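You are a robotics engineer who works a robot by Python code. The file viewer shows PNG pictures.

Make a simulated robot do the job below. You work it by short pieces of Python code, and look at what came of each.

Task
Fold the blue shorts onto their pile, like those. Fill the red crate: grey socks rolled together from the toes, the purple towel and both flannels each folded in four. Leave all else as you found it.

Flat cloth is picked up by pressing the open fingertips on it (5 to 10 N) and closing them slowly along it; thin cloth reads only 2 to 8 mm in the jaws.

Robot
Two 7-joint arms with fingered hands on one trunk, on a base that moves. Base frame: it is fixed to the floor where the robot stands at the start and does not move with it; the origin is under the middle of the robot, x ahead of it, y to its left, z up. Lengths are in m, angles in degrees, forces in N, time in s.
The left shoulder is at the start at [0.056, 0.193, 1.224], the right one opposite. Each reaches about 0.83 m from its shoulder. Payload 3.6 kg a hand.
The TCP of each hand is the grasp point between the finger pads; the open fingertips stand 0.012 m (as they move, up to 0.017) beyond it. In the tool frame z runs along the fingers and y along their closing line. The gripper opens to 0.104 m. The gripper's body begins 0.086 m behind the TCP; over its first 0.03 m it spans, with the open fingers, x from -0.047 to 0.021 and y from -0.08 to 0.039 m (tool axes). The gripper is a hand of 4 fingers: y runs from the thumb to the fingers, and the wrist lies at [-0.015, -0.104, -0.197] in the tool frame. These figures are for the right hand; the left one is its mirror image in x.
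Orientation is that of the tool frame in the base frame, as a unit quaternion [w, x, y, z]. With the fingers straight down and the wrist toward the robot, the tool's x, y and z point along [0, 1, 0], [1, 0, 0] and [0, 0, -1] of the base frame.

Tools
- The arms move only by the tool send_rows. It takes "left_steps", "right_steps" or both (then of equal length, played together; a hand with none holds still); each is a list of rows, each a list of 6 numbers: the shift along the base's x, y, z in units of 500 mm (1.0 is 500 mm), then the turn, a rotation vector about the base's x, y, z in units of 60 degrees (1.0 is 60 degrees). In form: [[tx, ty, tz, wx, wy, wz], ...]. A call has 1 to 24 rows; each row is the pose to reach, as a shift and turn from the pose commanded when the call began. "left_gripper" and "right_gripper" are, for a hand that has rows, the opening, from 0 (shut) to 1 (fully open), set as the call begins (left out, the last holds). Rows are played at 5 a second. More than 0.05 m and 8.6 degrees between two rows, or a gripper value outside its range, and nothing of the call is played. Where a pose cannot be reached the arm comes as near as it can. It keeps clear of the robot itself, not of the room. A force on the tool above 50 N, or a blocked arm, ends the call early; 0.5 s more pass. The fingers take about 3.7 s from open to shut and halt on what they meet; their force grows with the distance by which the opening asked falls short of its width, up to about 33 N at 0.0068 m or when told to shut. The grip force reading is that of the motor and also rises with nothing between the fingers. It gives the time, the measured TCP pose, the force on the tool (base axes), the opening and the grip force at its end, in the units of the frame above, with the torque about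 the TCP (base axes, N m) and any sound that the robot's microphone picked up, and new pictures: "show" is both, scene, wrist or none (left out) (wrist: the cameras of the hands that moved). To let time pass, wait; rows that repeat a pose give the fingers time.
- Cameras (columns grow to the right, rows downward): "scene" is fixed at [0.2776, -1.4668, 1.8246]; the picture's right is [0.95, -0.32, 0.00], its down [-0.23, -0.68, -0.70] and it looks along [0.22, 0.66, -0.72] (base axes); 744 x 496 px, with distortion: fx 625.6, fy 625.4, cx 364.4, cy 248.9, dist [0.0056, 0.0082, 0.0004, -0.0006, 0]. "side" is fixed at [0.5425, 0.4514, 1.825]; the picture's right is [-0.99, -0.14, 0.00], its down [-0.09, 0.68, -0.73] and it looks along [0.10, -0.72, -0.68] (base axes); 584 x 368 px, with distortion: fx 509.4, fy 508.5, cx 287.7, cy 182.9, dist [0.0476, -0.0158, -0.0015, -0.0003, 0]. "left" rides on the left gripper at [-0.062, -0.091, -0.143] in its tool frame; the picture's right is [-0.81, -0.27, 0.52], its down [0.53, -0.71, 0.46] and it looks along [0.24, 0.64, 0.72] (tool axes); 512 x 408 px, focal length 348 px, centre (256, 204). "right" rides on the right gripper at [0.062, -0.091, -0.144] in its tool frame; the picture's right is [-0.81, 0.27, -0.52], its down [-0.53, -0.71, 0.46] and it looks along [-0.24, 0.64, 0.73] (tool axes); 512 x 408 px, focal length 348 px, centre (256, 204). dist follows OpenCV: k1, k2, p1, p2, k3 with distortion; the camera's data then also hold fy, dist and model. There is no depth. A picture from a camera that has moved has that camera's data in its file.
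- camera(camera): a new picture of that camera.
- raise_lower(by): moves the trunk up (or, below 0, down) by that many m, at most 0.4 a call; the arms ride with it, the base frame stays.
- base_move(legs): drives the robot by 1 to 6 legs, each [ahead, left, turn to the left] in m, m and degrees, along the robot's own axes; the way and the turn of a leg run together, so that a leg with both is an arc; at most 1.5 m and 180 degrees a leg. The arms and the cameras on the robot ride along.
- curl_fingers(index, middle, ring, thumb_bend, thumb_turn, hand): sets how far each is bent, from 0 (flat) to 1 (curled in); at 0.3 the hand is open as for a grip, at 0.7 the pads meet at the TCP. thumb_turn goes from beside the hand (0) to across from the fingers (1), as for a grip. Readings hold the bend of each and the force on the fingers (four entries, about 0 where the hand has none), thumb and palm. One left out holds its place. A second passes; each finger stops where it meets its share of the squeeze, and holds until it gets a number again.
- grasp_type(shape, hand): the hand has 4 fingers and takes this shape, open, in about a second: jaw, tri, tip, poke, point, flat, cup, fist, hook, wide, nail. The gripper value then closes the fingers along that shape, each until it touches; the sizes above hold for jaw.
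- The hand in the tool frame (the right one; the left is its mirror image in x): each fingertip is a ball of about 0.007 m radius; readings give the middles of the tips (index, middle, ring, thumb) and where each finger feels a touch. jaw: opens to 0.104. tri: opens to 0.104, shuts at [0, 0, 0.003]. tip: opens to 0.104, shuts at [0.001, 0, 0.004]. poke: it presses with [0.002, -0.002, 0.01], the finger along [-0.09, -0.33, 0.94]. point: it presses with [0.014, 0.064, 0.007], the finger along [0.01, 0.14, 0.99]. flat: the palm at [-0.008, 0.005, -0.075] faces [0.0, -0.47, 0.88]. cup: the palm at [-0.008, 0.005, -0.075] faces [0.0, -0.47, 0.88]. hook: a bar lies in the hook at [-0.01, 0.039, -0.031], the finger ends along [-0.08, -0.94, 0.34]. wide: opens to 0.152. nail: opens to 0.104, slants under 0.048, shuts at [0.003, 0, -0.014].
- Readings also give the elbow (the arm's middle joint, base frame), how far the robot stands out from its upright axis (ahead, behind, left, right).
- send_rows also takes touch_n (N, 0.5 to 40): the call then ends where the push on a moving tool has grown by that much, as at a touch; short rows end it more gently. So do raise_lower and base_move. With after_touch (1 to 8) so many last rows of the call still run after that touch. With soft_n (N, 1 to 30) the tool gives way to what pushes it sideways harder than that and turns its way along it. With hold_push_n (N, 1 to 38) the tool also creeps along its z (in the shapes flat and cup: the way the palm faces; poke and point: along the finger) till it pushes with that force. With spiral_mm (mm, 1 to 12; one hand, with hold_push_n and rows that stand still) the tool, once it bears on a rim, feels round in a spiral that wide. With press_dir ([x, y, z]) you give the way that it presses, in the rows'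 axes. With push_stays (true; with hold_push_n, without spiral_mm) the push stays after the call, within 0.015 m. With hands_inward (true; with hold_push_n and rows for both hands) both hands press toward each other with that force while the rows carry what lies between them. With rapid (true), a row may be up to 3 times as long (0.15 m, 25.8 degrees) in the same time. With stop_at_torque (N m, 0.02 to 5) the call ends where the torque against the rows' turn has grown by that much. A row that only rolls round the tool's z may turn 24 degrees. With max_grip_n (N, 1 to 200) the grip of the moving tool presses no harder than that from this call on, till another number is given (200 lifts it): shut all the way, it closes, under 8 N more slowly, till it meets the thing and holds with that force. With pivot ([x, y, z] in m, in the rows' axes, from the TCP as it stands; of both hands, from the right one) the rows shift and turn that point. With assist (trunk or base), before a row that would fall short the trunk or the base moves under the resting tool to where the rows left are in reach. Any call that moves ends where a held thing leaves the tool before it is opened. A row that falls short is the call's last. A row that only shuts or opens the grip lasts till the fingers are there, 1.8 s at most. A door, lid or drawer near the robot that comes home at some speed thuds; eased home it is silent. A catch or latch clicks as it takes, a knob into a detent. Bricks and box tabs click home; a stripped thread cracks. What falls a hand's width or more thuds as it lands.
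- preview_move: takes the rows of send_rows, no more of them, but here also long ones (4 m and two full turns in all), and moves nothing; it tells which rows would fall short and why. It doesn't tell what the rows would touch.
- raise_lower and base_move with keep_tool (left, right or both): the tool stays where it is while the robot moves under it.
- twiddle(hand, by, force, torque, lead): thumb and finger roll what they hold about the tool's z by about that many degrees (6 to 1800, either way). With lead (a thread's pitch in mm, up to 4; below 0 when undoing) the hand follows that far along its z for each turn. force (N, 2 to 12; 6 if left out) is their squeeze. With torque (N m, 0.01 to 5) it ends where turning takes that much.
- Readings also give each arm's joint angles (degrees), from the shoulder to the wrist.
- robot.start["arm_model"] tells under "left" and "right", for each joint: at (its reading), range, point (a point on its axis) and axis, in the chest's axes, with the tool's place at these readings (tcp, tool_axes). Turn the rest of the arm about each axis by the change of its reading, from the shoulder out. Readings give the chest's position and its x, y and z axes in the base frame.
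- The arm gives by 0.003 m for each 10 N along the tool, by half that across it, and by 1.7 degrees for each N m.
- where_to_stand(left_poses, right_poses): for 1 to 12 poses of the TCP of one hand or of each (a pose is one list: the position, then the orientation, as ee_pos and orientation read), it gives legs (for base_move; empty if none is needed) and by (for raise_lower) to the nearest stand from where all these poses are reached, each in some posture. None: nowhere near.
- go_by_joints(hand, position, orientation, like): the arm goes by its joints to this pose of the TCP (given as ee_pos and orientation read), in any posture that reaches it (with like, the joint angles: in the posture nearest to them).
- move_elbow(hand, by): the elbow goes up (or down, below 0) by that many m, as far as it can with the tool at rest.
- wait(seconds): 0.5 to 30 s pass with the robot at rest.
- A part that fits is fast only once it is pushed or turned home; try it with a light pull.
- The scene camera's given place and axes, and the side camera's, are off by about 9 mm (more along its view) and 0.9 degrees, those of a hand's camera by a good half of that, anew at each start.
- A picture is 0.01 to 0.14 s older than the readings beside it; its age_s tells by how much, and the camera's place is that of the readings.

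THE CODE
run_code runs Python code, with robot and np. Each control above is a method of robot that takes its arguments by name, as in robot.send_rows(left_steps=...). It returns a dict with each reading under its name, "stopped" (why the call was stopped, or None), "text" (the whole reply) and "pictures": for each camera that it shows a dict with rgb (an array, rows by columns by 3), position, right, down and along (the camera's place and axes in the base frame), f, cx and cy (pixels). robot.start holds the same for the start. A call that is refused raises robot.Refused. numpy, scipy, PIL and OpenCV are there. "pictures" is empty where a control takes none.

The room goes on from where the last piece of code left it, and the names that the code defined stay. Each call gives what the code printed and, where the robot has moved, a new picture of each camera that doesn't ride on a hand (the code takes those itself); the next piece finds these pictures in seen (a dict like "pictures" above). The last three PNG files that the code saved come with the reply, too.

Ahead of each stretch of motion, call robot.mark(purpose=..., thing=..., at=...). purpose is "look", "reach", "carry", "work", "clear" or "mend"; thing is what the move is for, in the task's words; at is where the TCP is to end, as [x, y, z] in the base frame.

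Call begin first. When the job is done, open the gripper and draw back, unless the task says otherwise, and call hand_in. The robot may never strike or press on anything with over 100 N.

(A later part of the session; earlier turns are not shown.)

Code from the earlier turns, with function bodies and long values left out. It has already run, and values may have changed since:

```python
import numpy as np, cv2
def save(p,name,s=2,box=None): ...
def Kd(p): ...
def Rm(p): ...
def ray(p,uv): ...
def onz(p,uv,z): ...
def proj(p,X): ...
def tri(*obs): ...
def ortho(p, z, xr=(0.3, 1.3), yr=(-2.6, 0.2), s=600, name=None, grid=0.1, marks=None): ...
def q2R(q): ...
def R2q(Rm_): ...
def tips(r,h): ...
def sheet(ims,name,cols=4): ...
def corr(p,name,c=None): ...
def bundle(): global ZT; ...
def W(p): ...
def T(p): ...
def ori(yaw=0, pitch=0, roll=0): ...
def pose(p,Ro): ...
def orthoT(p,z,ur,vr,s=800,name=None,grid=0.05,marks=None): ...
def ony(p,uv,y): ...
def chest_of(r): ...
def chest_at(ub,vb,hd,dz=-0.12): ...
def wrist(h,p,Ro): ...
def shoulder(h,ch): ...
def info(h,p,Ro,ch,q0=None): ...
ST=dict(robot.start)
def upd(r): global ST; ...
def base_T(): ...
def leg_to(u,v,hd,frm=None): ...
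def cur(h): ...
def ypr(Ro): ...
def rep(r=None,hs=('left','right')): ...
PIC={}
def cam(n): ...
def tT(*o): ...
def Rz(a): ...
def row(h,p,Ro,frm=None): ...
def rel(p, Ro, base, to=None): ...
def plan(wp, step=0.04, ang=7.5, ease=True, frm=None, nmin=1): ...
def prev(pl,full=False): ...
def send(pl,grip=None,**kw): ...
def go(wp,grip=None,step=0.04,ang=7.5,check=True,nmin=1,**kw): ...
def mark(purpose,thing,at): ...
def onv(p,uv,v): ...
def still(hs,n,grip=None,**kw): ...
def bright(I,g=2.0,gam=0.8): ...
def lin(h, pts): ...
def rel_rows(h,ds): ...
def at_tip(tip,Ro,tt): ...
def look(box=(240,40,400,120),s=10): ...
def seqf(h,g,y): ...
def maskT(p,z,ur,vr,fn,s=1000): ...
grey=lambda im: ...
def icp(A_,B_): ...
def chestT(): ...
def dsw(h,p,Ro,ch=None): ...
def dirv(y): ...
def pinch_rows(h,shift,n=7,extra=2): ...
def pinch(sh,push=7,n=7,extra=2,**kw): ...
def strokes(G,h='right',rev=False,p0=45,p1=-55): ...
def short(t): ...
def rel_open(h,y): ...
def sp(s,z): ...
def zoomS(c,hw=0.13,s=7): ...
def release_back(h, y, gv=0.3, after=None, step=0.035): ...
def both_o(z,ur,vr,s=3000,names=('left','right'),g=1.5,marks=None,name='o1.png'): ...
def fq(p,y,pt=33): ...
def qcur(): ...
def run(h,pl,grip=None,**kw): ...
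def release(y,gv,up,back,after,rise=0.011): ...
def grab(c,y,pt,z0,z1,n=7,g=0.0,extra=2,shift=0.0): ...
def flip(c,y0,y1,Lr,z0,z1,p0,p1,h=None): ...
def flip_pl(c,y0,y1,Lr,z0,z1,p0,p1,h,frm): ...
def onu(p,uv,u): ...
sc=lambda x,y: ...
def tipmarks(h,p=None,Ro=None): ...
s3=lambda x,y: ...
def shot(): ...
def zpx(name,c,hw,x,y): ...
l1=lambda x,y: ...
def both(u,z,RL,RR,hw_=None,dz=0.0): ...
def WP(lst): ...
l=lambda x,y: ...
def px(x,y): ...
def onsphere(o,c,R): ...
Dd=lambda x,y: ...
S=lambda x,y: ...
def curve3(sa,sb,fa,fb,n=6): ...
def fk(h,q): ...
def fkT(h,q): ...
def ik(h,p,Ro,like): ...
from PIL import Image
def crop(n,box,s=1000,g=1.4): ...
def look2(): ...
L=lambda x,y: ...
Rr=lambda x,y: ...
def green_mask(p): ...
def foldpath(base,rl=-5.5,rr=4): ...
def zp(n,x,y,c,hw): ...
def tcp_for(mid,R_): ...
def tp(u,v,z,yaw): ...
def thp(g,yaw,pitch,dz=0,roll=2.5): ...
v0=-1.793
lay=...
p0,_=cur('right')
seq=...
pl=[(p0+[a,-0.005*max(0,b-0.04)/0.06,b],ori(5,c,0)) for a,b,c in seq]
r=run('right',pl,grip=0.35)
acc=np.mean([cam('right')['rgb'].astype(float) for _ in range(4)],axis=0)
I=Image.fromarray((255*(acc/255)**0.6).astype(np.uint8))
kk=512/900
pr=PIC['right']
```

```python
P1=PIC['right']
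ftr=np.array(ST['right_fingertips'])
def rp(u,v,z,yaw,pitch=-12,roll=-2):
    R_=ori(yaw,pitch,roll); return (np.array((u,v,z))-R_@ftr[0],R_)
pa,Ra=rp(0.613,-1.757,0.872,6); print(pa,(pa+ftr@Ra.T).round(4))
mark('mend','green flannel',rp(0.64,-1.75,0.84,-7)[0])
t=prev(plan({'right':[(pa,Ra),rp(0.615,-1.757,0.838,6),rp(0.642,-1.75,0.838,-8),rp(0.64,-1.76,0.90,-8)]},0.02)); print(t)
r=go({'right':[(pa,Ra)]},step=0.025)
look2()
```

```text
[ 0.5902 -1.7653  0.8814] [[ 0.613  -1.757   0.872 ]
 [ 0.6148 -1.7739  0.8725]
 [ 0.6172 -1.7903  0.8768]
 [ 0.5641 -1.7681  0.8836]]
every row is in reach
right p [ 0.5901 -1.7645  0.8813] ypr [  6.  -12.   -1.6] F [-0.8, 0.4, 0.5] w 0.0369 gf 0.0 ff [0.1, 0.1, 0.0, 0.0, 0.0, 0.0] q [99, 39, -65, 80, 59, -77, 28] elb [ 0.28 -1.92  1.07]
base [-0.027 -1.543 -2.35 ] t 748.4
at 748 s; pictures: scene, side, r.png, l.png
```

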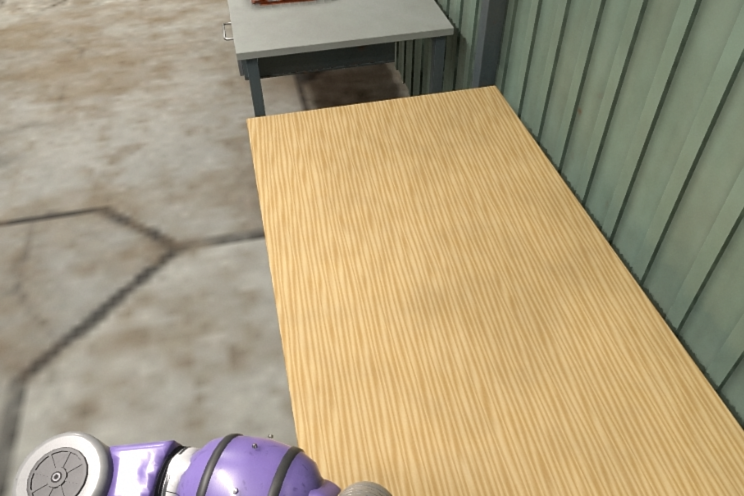

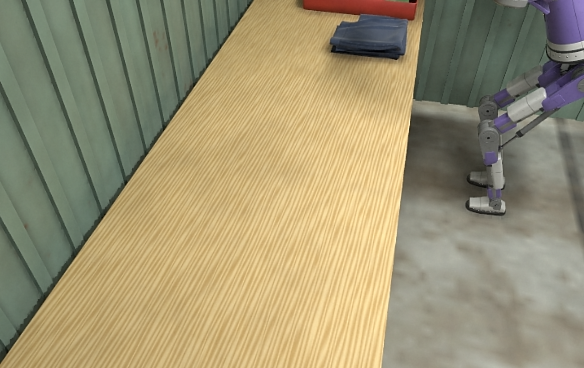

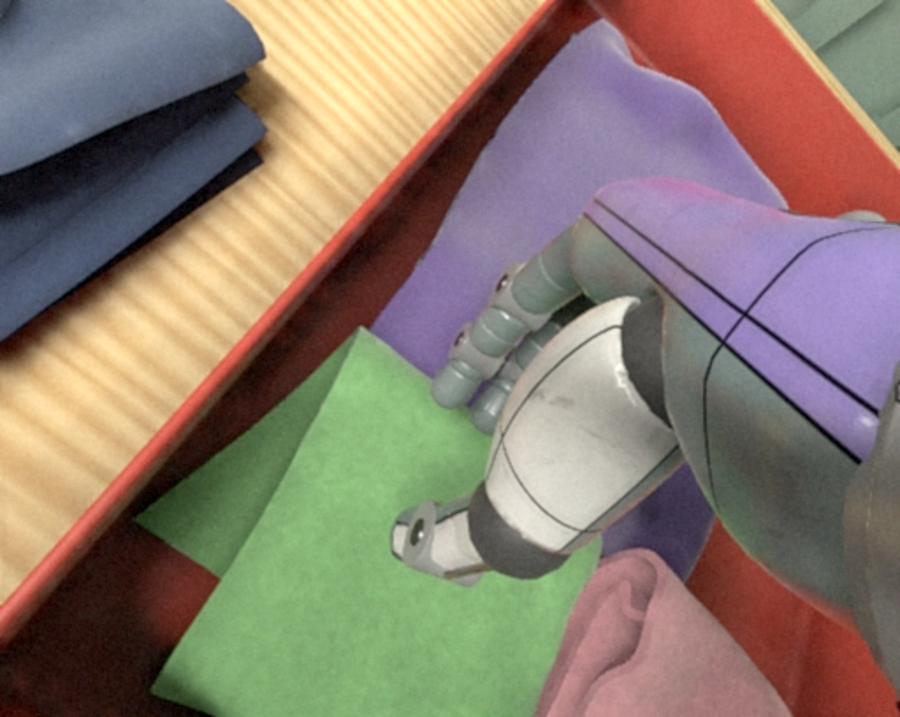

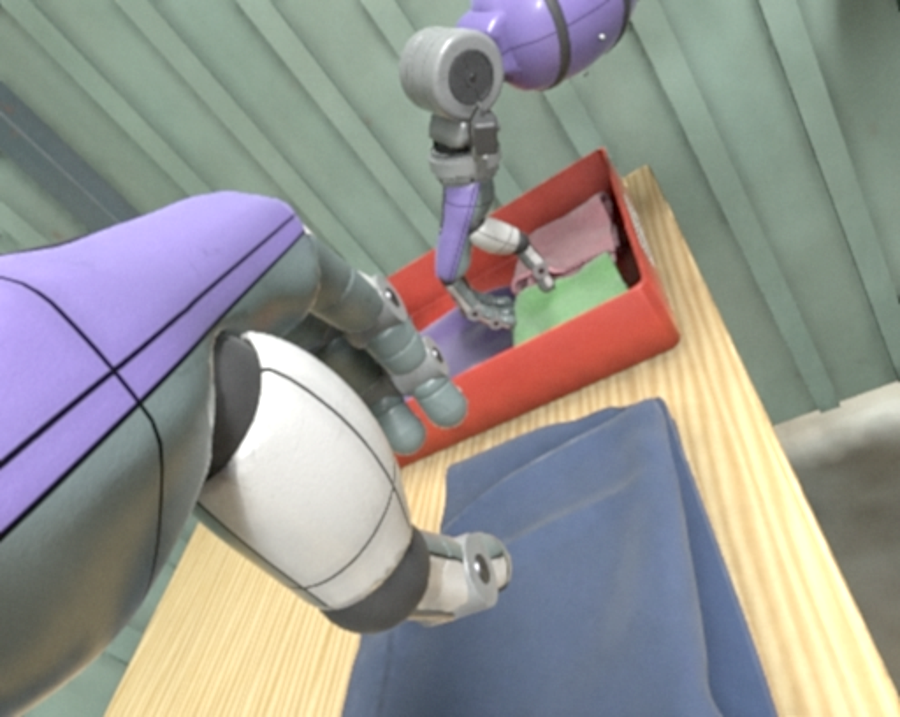

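```python
P2=PIC['right']
print('fold left',tT((P1,px(268,321)),(P2,px(361,327))))
print('bottom corner',tT((P1,px(75,481)),(P2,px(135,519))))
print('top corner',tT((P1,px(88,615)),(P2,px(150,691))))
sheet([bright(orthoT(p,z,(0.48,0.68),(-1.86,-1.68),2500,grid=0.02),1.4) for z in (0.825,0.84) for p in (P1,P2)],'o1.png',4)
```

```text
fold left (array([ 0.634 , -1.7242,  0.8313]), [[-0.6, 0.6], [0.7, -0.6]])
bottom corner (array([ 0.5361, -1.7056,  0.8061]), [[-1.0, 0.2], [1.1, -0.3]])
top corner (array([ 0.4986, -1.7424,  0.8138]), [[-1.5, 0.5], [1.7, -0.7]])
at 748 s; pictures: o1.png
```

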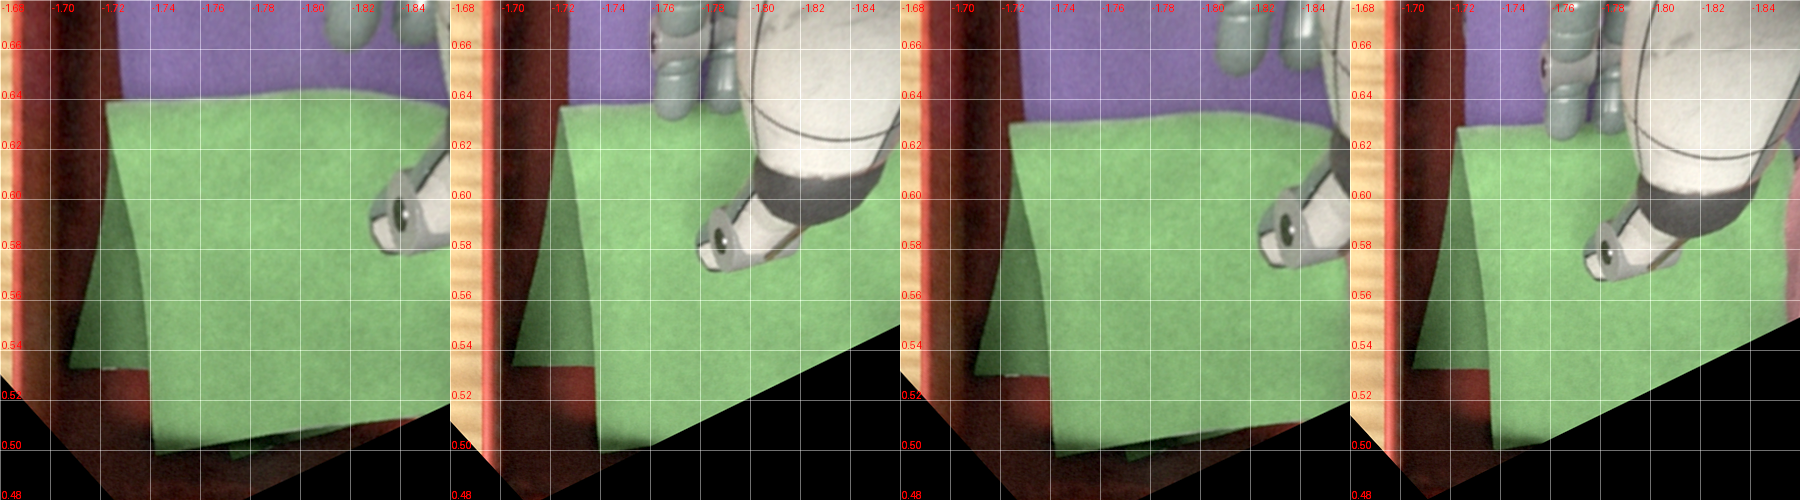

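```python
pl=[rp(0.612,-1.755,z,6) for z in (0.858,0.846,0.839,0.835)]
n=5
pl+=[rp(0.612+0.016*(i+1)/n,-1.755+0.004*(i+1)/n,0.8345+0.0015*(i+1)/n,6-7*(i+1)/n) for i in range(n)]
r=run('right',pl)
look2()
P3=PIC['right']
sheet([bright(orthoT(p,0.815,(0.48,0.68),(-1.88,-1.68),3500,grid=0.02),1.4) for p in (P2,P3)],'o1.png',2)
crop('left',(470,150,720,380),900,1.3).save('l.png')
```

```text
right p [ 0.6041 -1.757   0.8454] ypr [ -1.  -12.2  -2.2] F [-1.1, 0.6, 1.3] w 0.0364 gf 0.1 ff [0.0, 0.0, 0.0, 0.0, 0.0, 0.0] q [97, 34, -66, 74, 53, -75, 35] elb [ 0.29 -1.9   1.05]
base [-0.027 -1.543 -2.35 ] t 750.6
at 751 s; pictures: scene, side, r.png, o1.png, l.png
```

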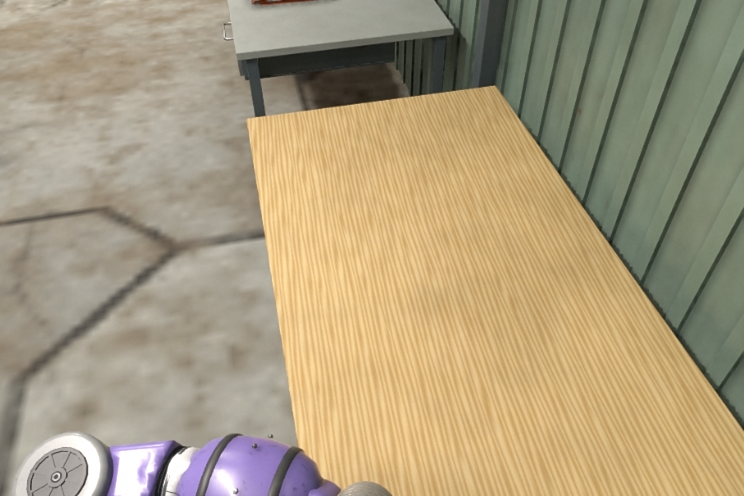

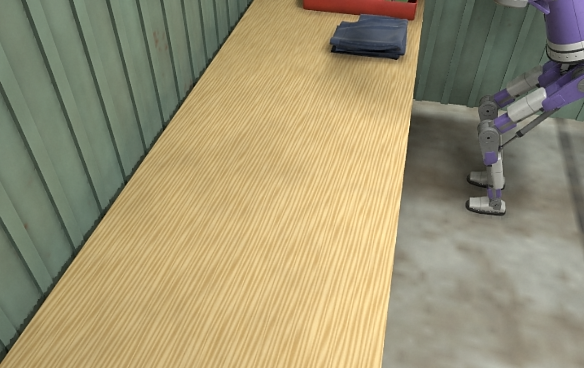

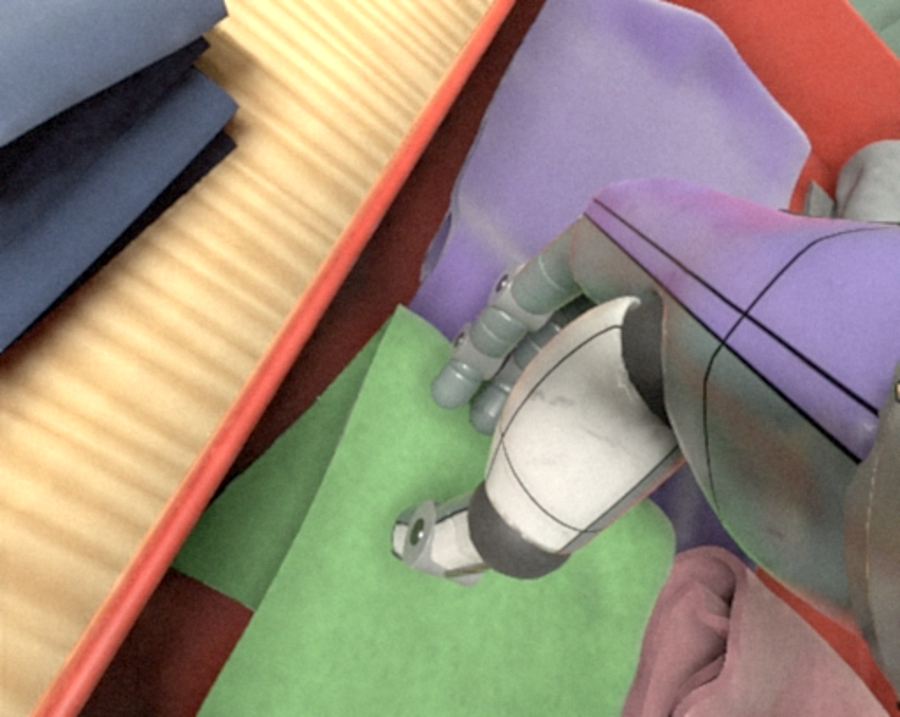

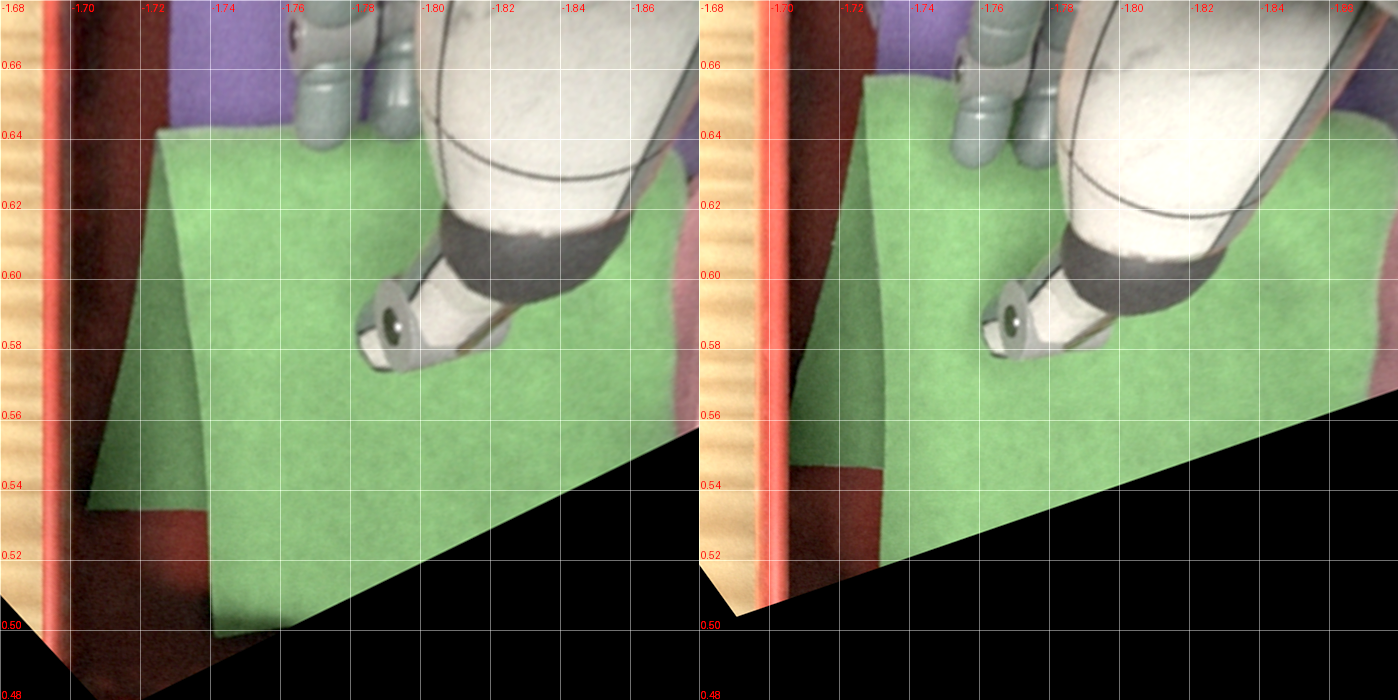

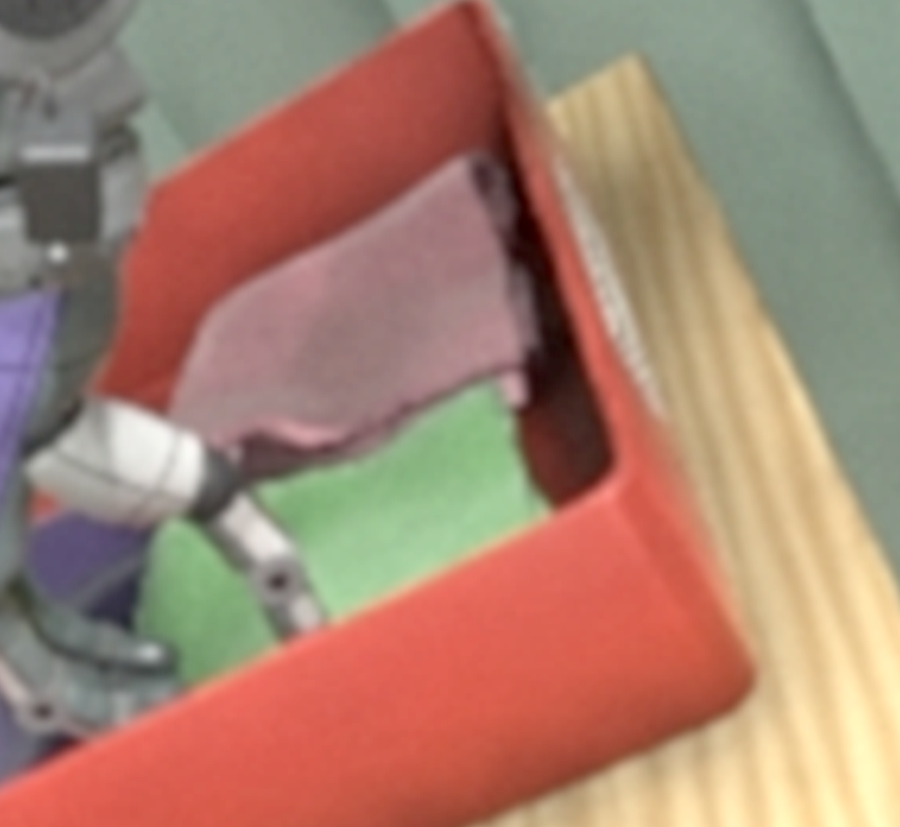

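```python
n=4
pl=[rp(0.628-0.016*(i+1)/n,-1.751-0.005*(i+1)/n,0.836-0.001*(i+1)/n,-1+7*(i+1)/n) for i in range(n)]
pl+=[rp(0.612,-1.756,0.8375,6),rp(0.612,-1.756,0.8395,6)]
r=run('right',pl); cam('right'); P4=PIC['right']; print(tipmarks('right').round(4))
n=5
pl=[rp(0.612+0.014*(i+1)/n,-1.756+0.003*(i+1)/n,0.8395+0.0005*(i+1)/n,6-6*(i+1)/n) for i in range(n)]
r=run('right',pl)
look2()
P5=PIC['right']
sheet([bright(orthoT(p,0.815,(0.48,0.68),(-1.88,-1.68),3000,grid=0.02),1.4) for p in (P2,P4,P5)],'o1.png',3)
crop('left',(470,150,720,380),900,1.3).save('l.png')
```

```text
right p [ 0.5894 -1.7643  0.8486] ypr [  5.7 -11.8  -2.3] F [-0.5, 0.8, 0.7] w 0.0371 gf 0.1 ff [0.0, 0.0, 0.1, 0.0, 0.1, 0.0] q [96, 38, -65, 79, 56, -74, 29] elb [ 0.27 -1.91  1.05]
base [-0.027 -1.543 -2.35 ] t 752.1 
[[ 0.6122 -1.7562  0.8392]
 [ 0.6157 -1.7733  0.8401]
 [ 0.6162 -1.7895  0.8442]
 [ 0.5632 -1.767   0.8508]]
right p [ 0.6025 -1.759   0.8496] ypr [  0.5 -12.2  -1.7] F [-1.3, 0.6, 0.6] w 0.037 gf 0.1 ff [0.1, 0.0, 0.0, 0.0, 0.0, 0.0] q [97, 35, -65, 75, 54, -75, 33] elb [ 0.29 -1.9   1.05]
base [-0.027 -1.543 -2.35 ] t 753.4
at 753 s; pictures: scene, side, r.png, o1.png, l.png
```

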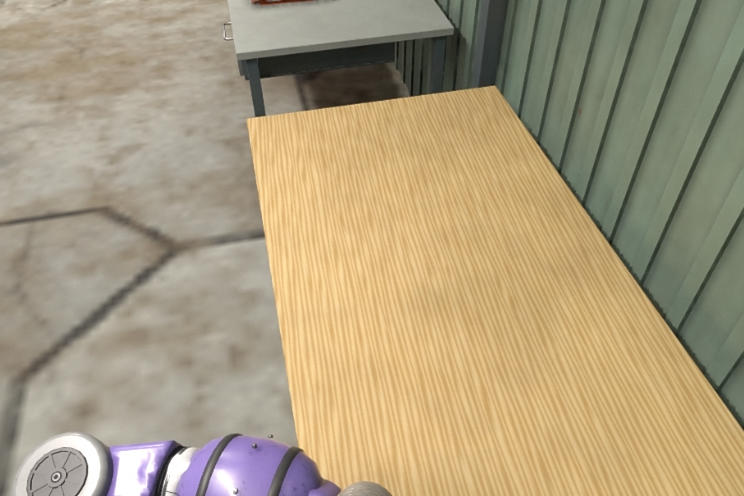

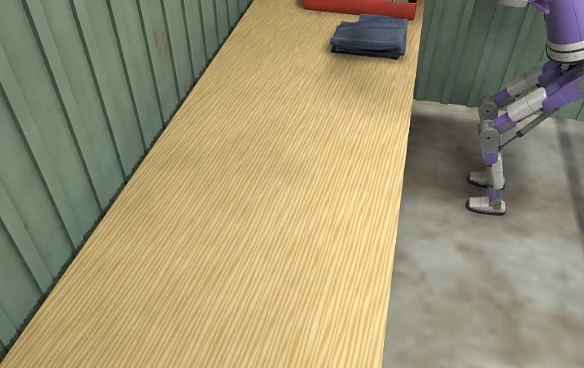

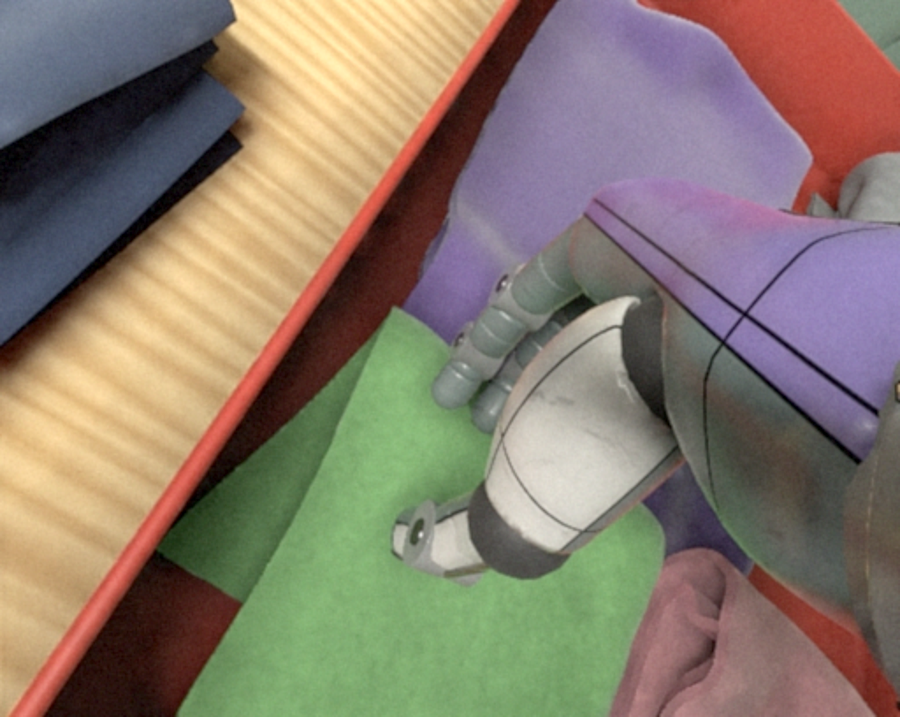

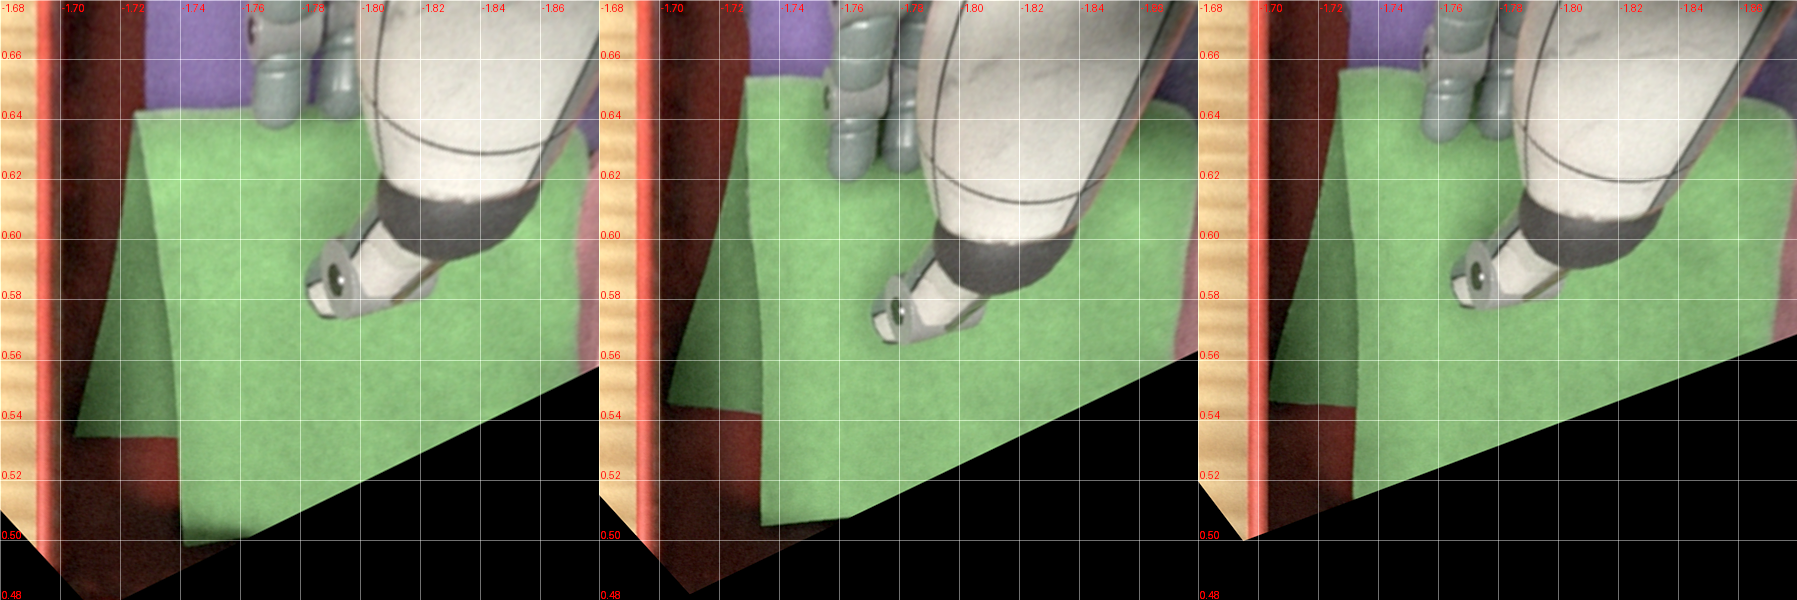

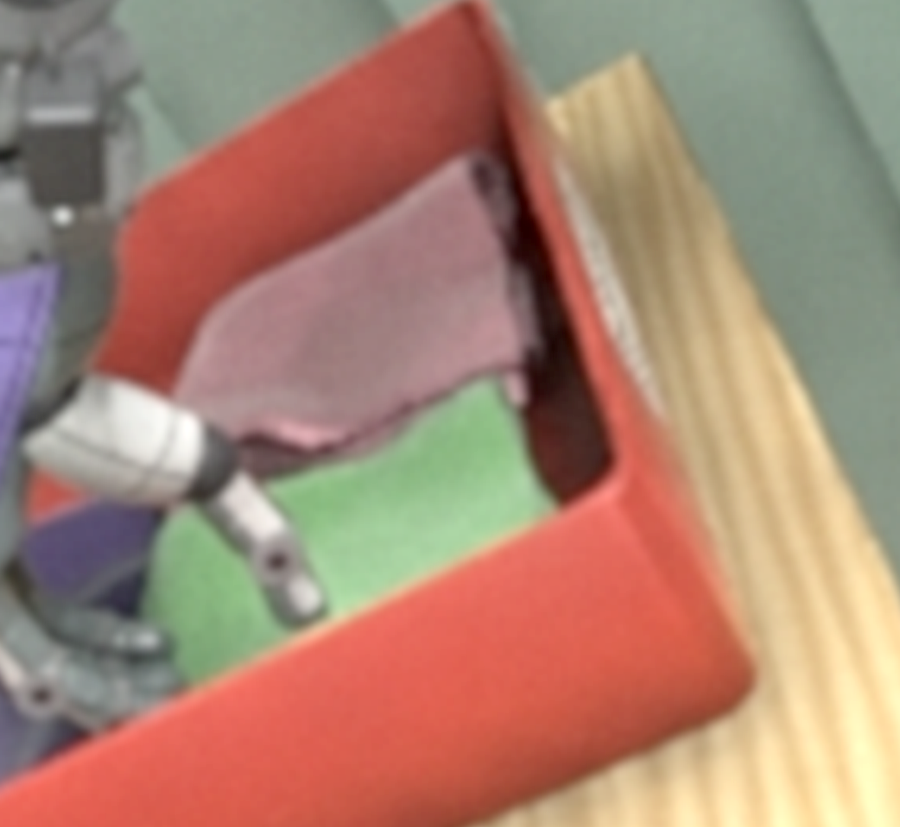

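```python
mark('mend','green flannel',(0.521,-1.80,0.82))
wp=[((0.60,-1.765,0.885),ori(3,-9,0)),((0.565,-1.80,0.915),ori(45,-3,0)),((0.535,-1.81,0.90),ori(92,0,0))]
chk=wp+[((0.521,-1.80,0.82),ori(95,0,0)),((0.56,-1.785,0.90),ori(85,10,0)),((0.545,-1.775,0.83),ori(83,18,0))]
pl=plan({'right':chk},0.04,8); print(prev(pl),[round(dsw('right',np.array(a),b),3) for a,b in chk])
q=np.array(ST['right_joint angles'])
for p_,R_ in pl['right']:
    q=ik('right',p_,R_,q); print(fkT('right',q)[2][3].round(2)[:2],end='')
r=go({'right':wp},step=0.035,ang=8)
r=upd(robot.grasp_type(shape='tip',hand='right')); rep(r,['right']); print(ST['right_fingertips'],ST['right_bend'])
look2()
bright(orthoT(PIC['right'],0.812,(0.47,0.68),(-1.90,-1.68),4000,grid=0.02),1.6).save('o1.png')
```

```text
every row is in reach [np.float64(0.497), np.float64(0.494), np.float64(0.549), np.float64(0.55), np.float64(0.563), np.float64(0.565)]
[ 0.28 -1.91][ 0.27 -1.93][ 0.26 -1.94][ 0.25 -1.95][ 0.25 -1.95][ 0.24 -1.96][ 0.24 -1.96][ 0.24 -1.96][ 0.24 -1.96][ 0.25 -1.95][ 0.25 -1.95][ 0.26 -1.94][ 0.27 -1.93][ 0.26 -1.93][ 0.26 -1.93][ 0.26 -1.92][ 0.27 -1.92][ 0.27 -1.92][ 0.26 -1.92][ 0.25 -1.92]right p [ 0.5348 -1.8098  0.9009] ypr [92.   0.3 -0.1] F [-0.8, 0.5, 0.1] w 0.037 gf 0.1 ff [0.0, 0.0, 0.0, 0.0, 0.1, 0.0] q [97, 42, -54, 60, 102, -93, -80] elb [ 0.27 -1.93  1.07]
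base [-0.027 -1.543 -2.35 ] t 756.6 
right p [ 0.5347 -1.8096  0.9008] ypr [91.8  0.5  0. ] F [-0.8, 0.5, 0.3] w 0.0916 gf 0.0 ff [0.1, 0.0, 0.0, 0.1, 0.1, 0.1] q [97, 42, -54, 60, 102, -93, -79] elb [ 0.27 -1.93  1.07]
base [-0.027 -1.543 -2.35 ] t 757.5 
[[0.0, 0.0583, 0.0014], [-0.0085, -0.0046, -0.0456], [-0.0253, -0.0073, -0.0527], [-0.0004, -0.0586, 0.0019]] [0.31, 0.92, 0.93, 0.35, 0.98]
at 758 s; pictures: scene, side, r.png, l.png, o1.png
```

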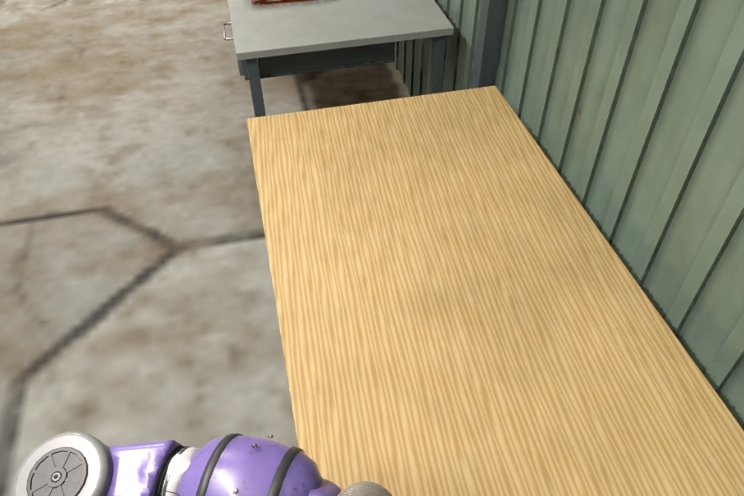

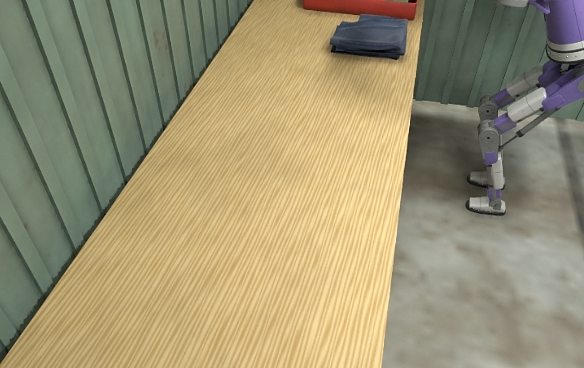

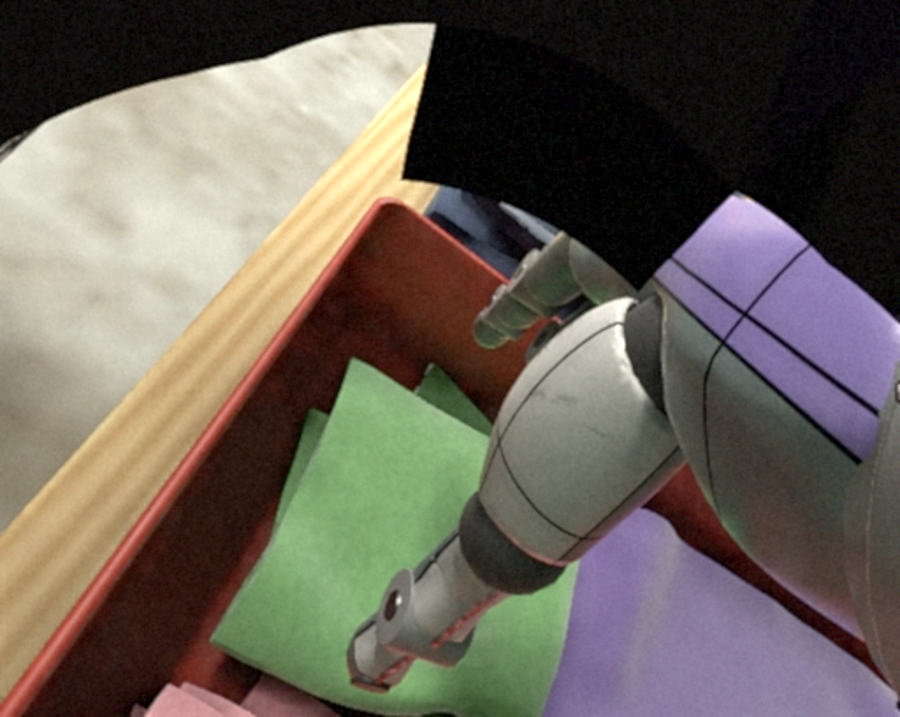

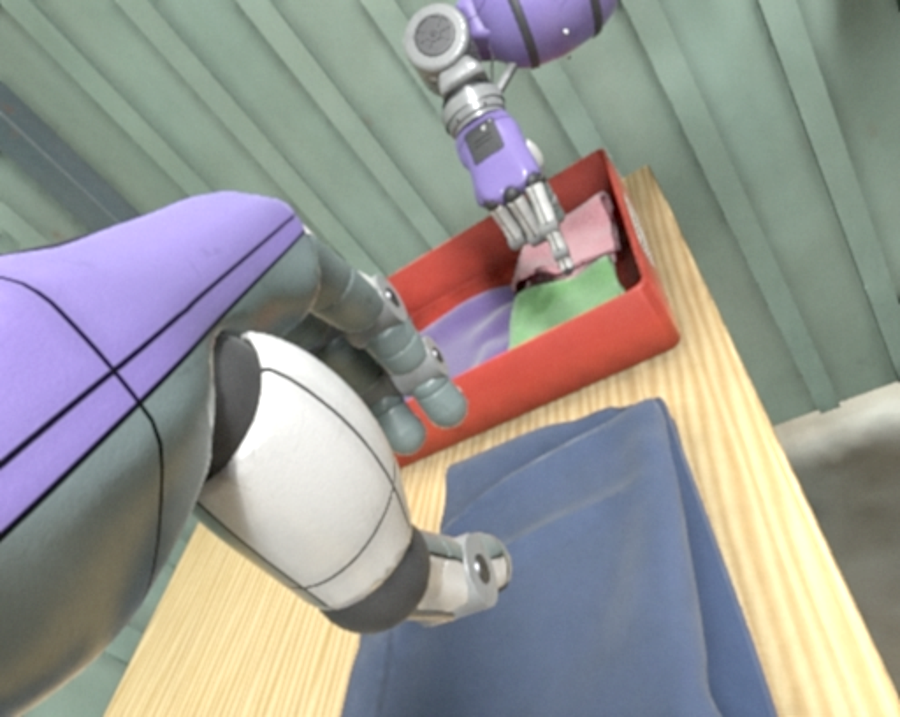

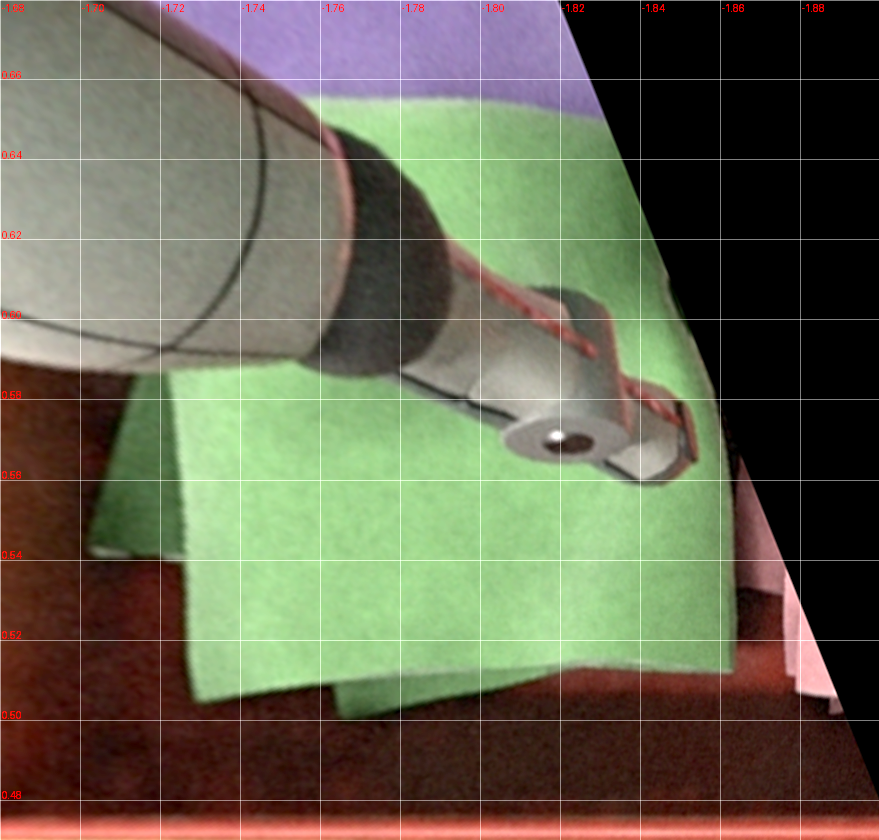

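```python
Rq=ori(97,0,0); pq=np.array((0.5175,-1.797,0.832))
pl=plan({'right':[((0.523,-1.803,0.87),ori(95,0,0)),(pq,Rq)]},0.009,3)
t=prev(pl); assert 'every row' in t,t
r=send(pl,grip={'right':0.36}); rep(r,['right'])
print(ST['right_fingertips'],tipmarks('right').round(4))
look2()
bright(orthoT(PIC['right'],0.812,(0.47,0.62),(-1.88,-1.69),5000,grid=0.02,marks=tipmarks('right')[[0,3]]),1.5).save('o1.png')
```

```text
right p [ 0.5173 -1.7966  0.8313] ypr [96.7 -0.1  0.1] F [-0.5, 0.1, 1.1] w 0.0347 gf 0.1 ff [0.1, 0.0, 0.0, 0.0, 0.0, 0.1] q [91, 41, -57, 61, 102, -88, -86] elb [ 0.26 -1.93  1.04]
base [-0.027 -1.543 -2.35 ] t 762.2 
[[0.0005, 0.0255, 0.0044], [-0.0091, -0.0032, -0.0475], [-0.0248, -0.0071, -0.0545], [-0.0002, -0.0268, 0.0028]] [[ 0.5138 -1.7714  0.8269]
 [ 0.5267 -1.7986  0.8788]
 [ 0.5428 -1.8007  0.8858]
 [ 0.5206 -1.8232  0.8286]]
at 762 s; pictures: scene, side, r.png, l.png, o1.png
```

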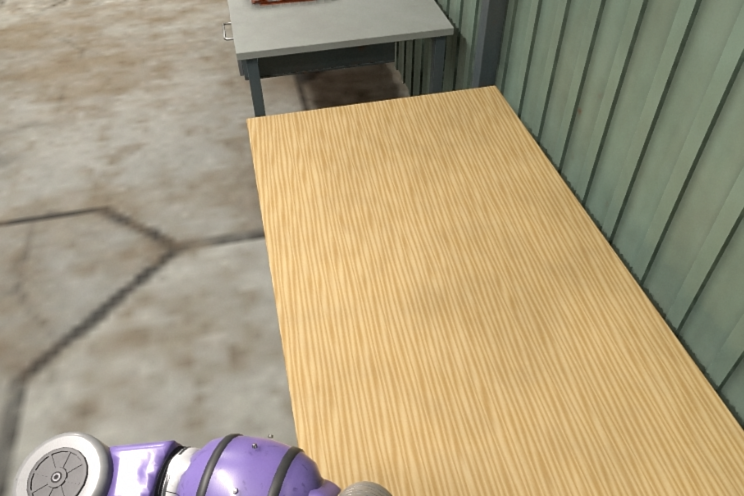

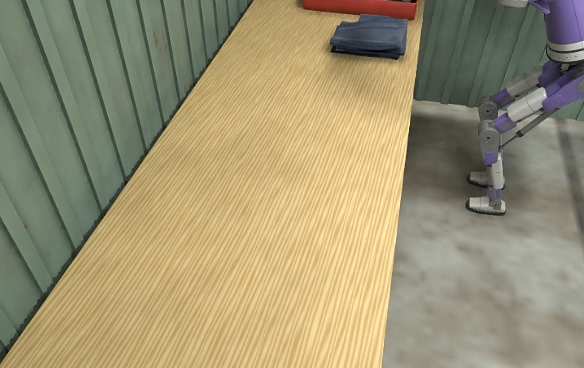

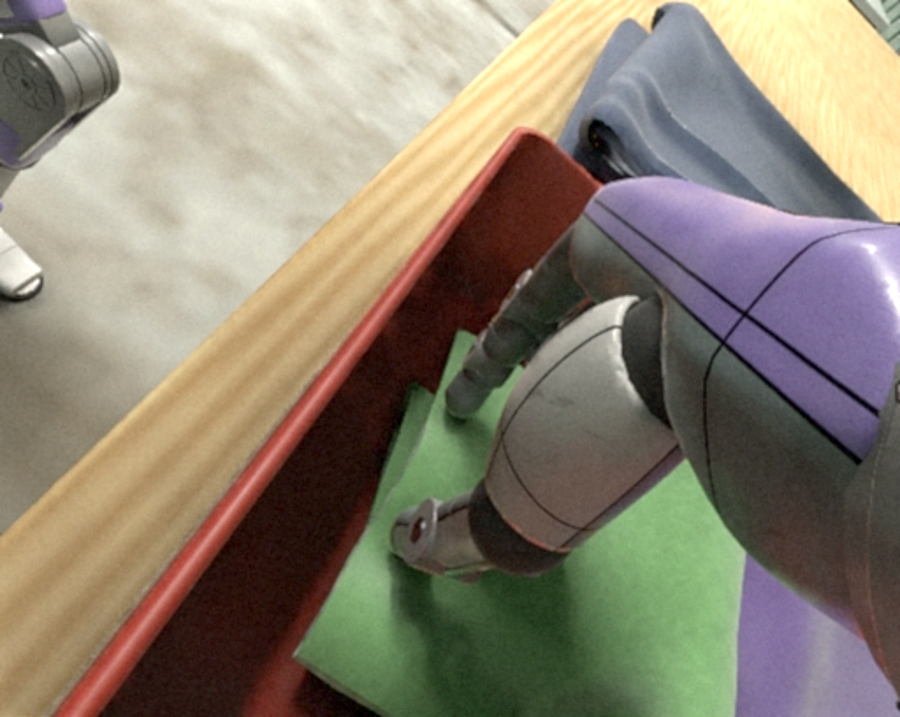

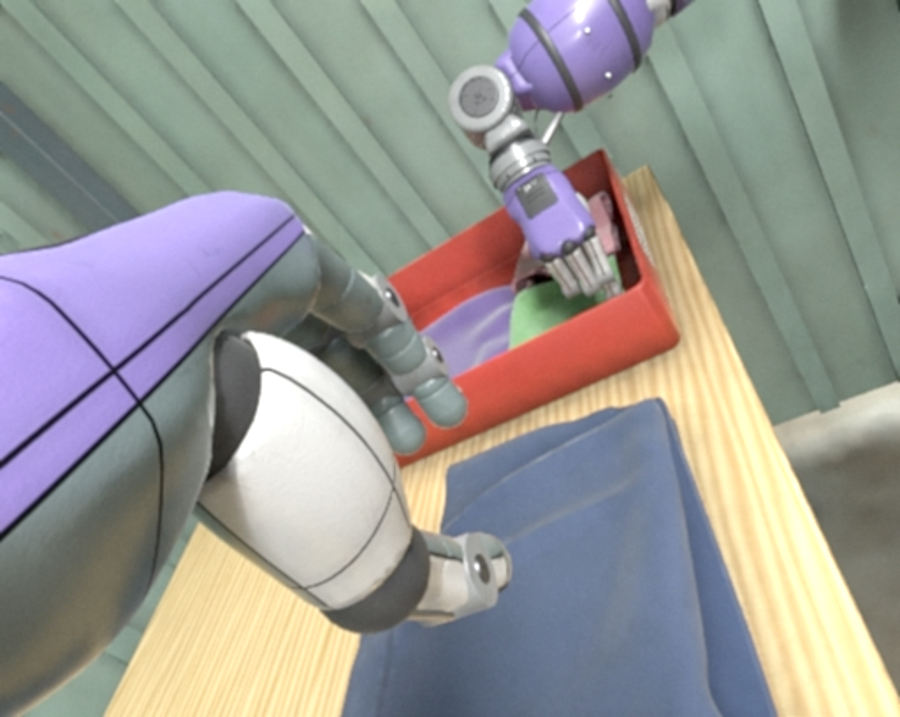

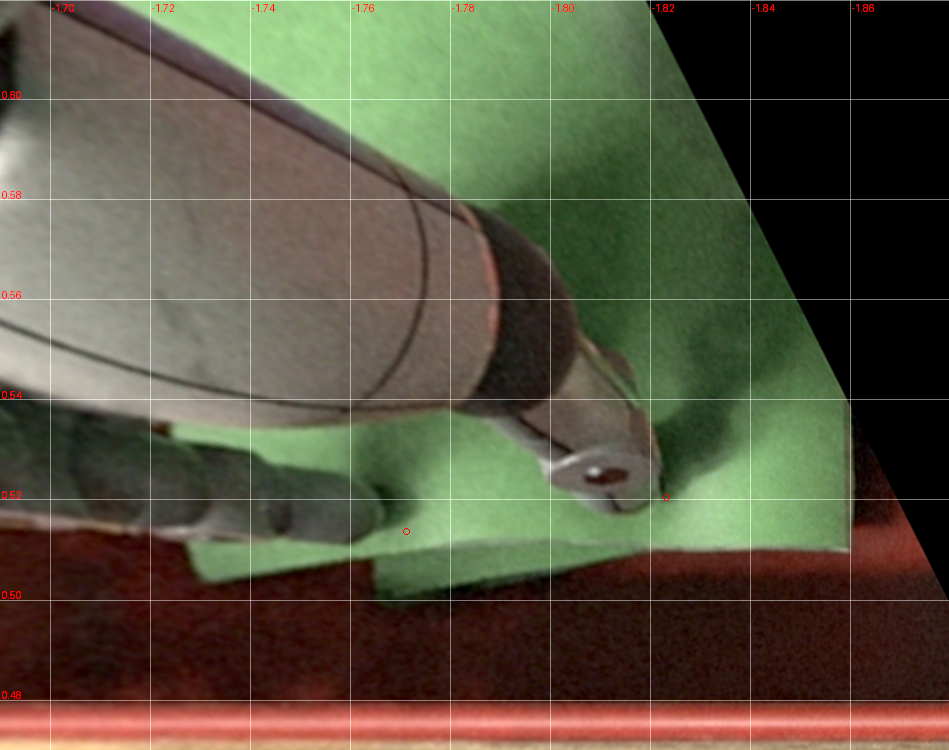

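```python
pq=np.array((0.5205,-1.797,0.8313)); Rq=ori(95,1,0)
r=send({'right':[(pq+[0,0,-d],Rq) for d in (0.003,0.0055,0.0075,0.0085,0.0085)]},hold_push_n=6); rep(r,['right'])
assert not r['stopped']; print(tipmarks('right').round(4),ST['right_torque'])
r=pinch({'right':np.array((0.0007,-0.009,0))},push=6,n=6,extra=2)
print(tipmarks('right').round(4))
cam('right'); Pa=PIC['right']
p0,R0_=cur('right')
r=run('right',[(p0+[a,0,z],R0_) for a,z in ((0,0.003),(0,0.008),(0.001,0.016),(0.003,0.026),(0.004,0.03))])
print(tipmarks('right').round(4))
look2()
bright(Image.fromarray(Pa['rgb']).resize((900,717),Image.BICUBIC),1.4).save('o1.png')
crop('left',(470,150,720,380),900,1.3).save('l.png')
```

```text
right p [ 0.5213 -1.7974  0.8254] ypr [95.2  0.7 -0.3] F [-1.3, 0.8, 6.3] w 0.037 gf 0.1 ff [0.0, 0.1, 0.0, 0.1, 0.0, 0.1] q [90, 41, -56, 60, 102, -87, -86] elb [ 0.26 -1.93  1.03]
base [-0.027 -1.543 -2.35 ] t 763.7 
[[ 0.5188 -1.7724  0.8221]
 [ 0.5304 -1.8004  0.8729]
 [ 0.5463 -1.8029  0.88  ]
 [ 0.5235 -1.8234  0.8217]] [-0.26, -0.03, -0.01]
right p [ 0.5222 -1.8065  0.8255] ypr [95.1  0.8 -0.3] F [-0.8, 0.0, 4.2] w 0.0002 gf 32.7 ff [0.1, 0.1, 0.0, 0.0, 0.0, 0.0] q [90, 41, -56, 58, 102, -87, -88] elb [ 0.26 -1.93  1.04]
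base [-0.027 -1.543 -2.35 ] t 765.8 
[[ 0.5205 -1.7993  0.8209]
 [ 0.5316 -1.8103  0.8781]
 [ 0.5478 -1.812   0.8865]
 [ 0.5228 -1.8178  0.8219]]
right p [ 0.5256 -1.8059  0.8534] ypr [95.2  0.9 -0.2] F [-0.7, 0.3, -0.1] w 0.0 gf 32.6 ff [0.1, 0.1, 0.0, 0.0, 0.0, 0.0] q [93, 41, -55, 59, 102, -90, -85] elb [ 0.26 -1.93  1.05]
base [-0.027 -1.543 -2.35 ] t 767.3 
[[ 0.5239 -1.7979  0.8486]
 [ 0.5337 -1.8085  0.9126]
 [ 0.5506 -1.8088  0.919 ]
 [ 0.526  -1.8155  0.8511]]
at 767 s; pictures: scene, side, r.png, o1.png, l.png
```

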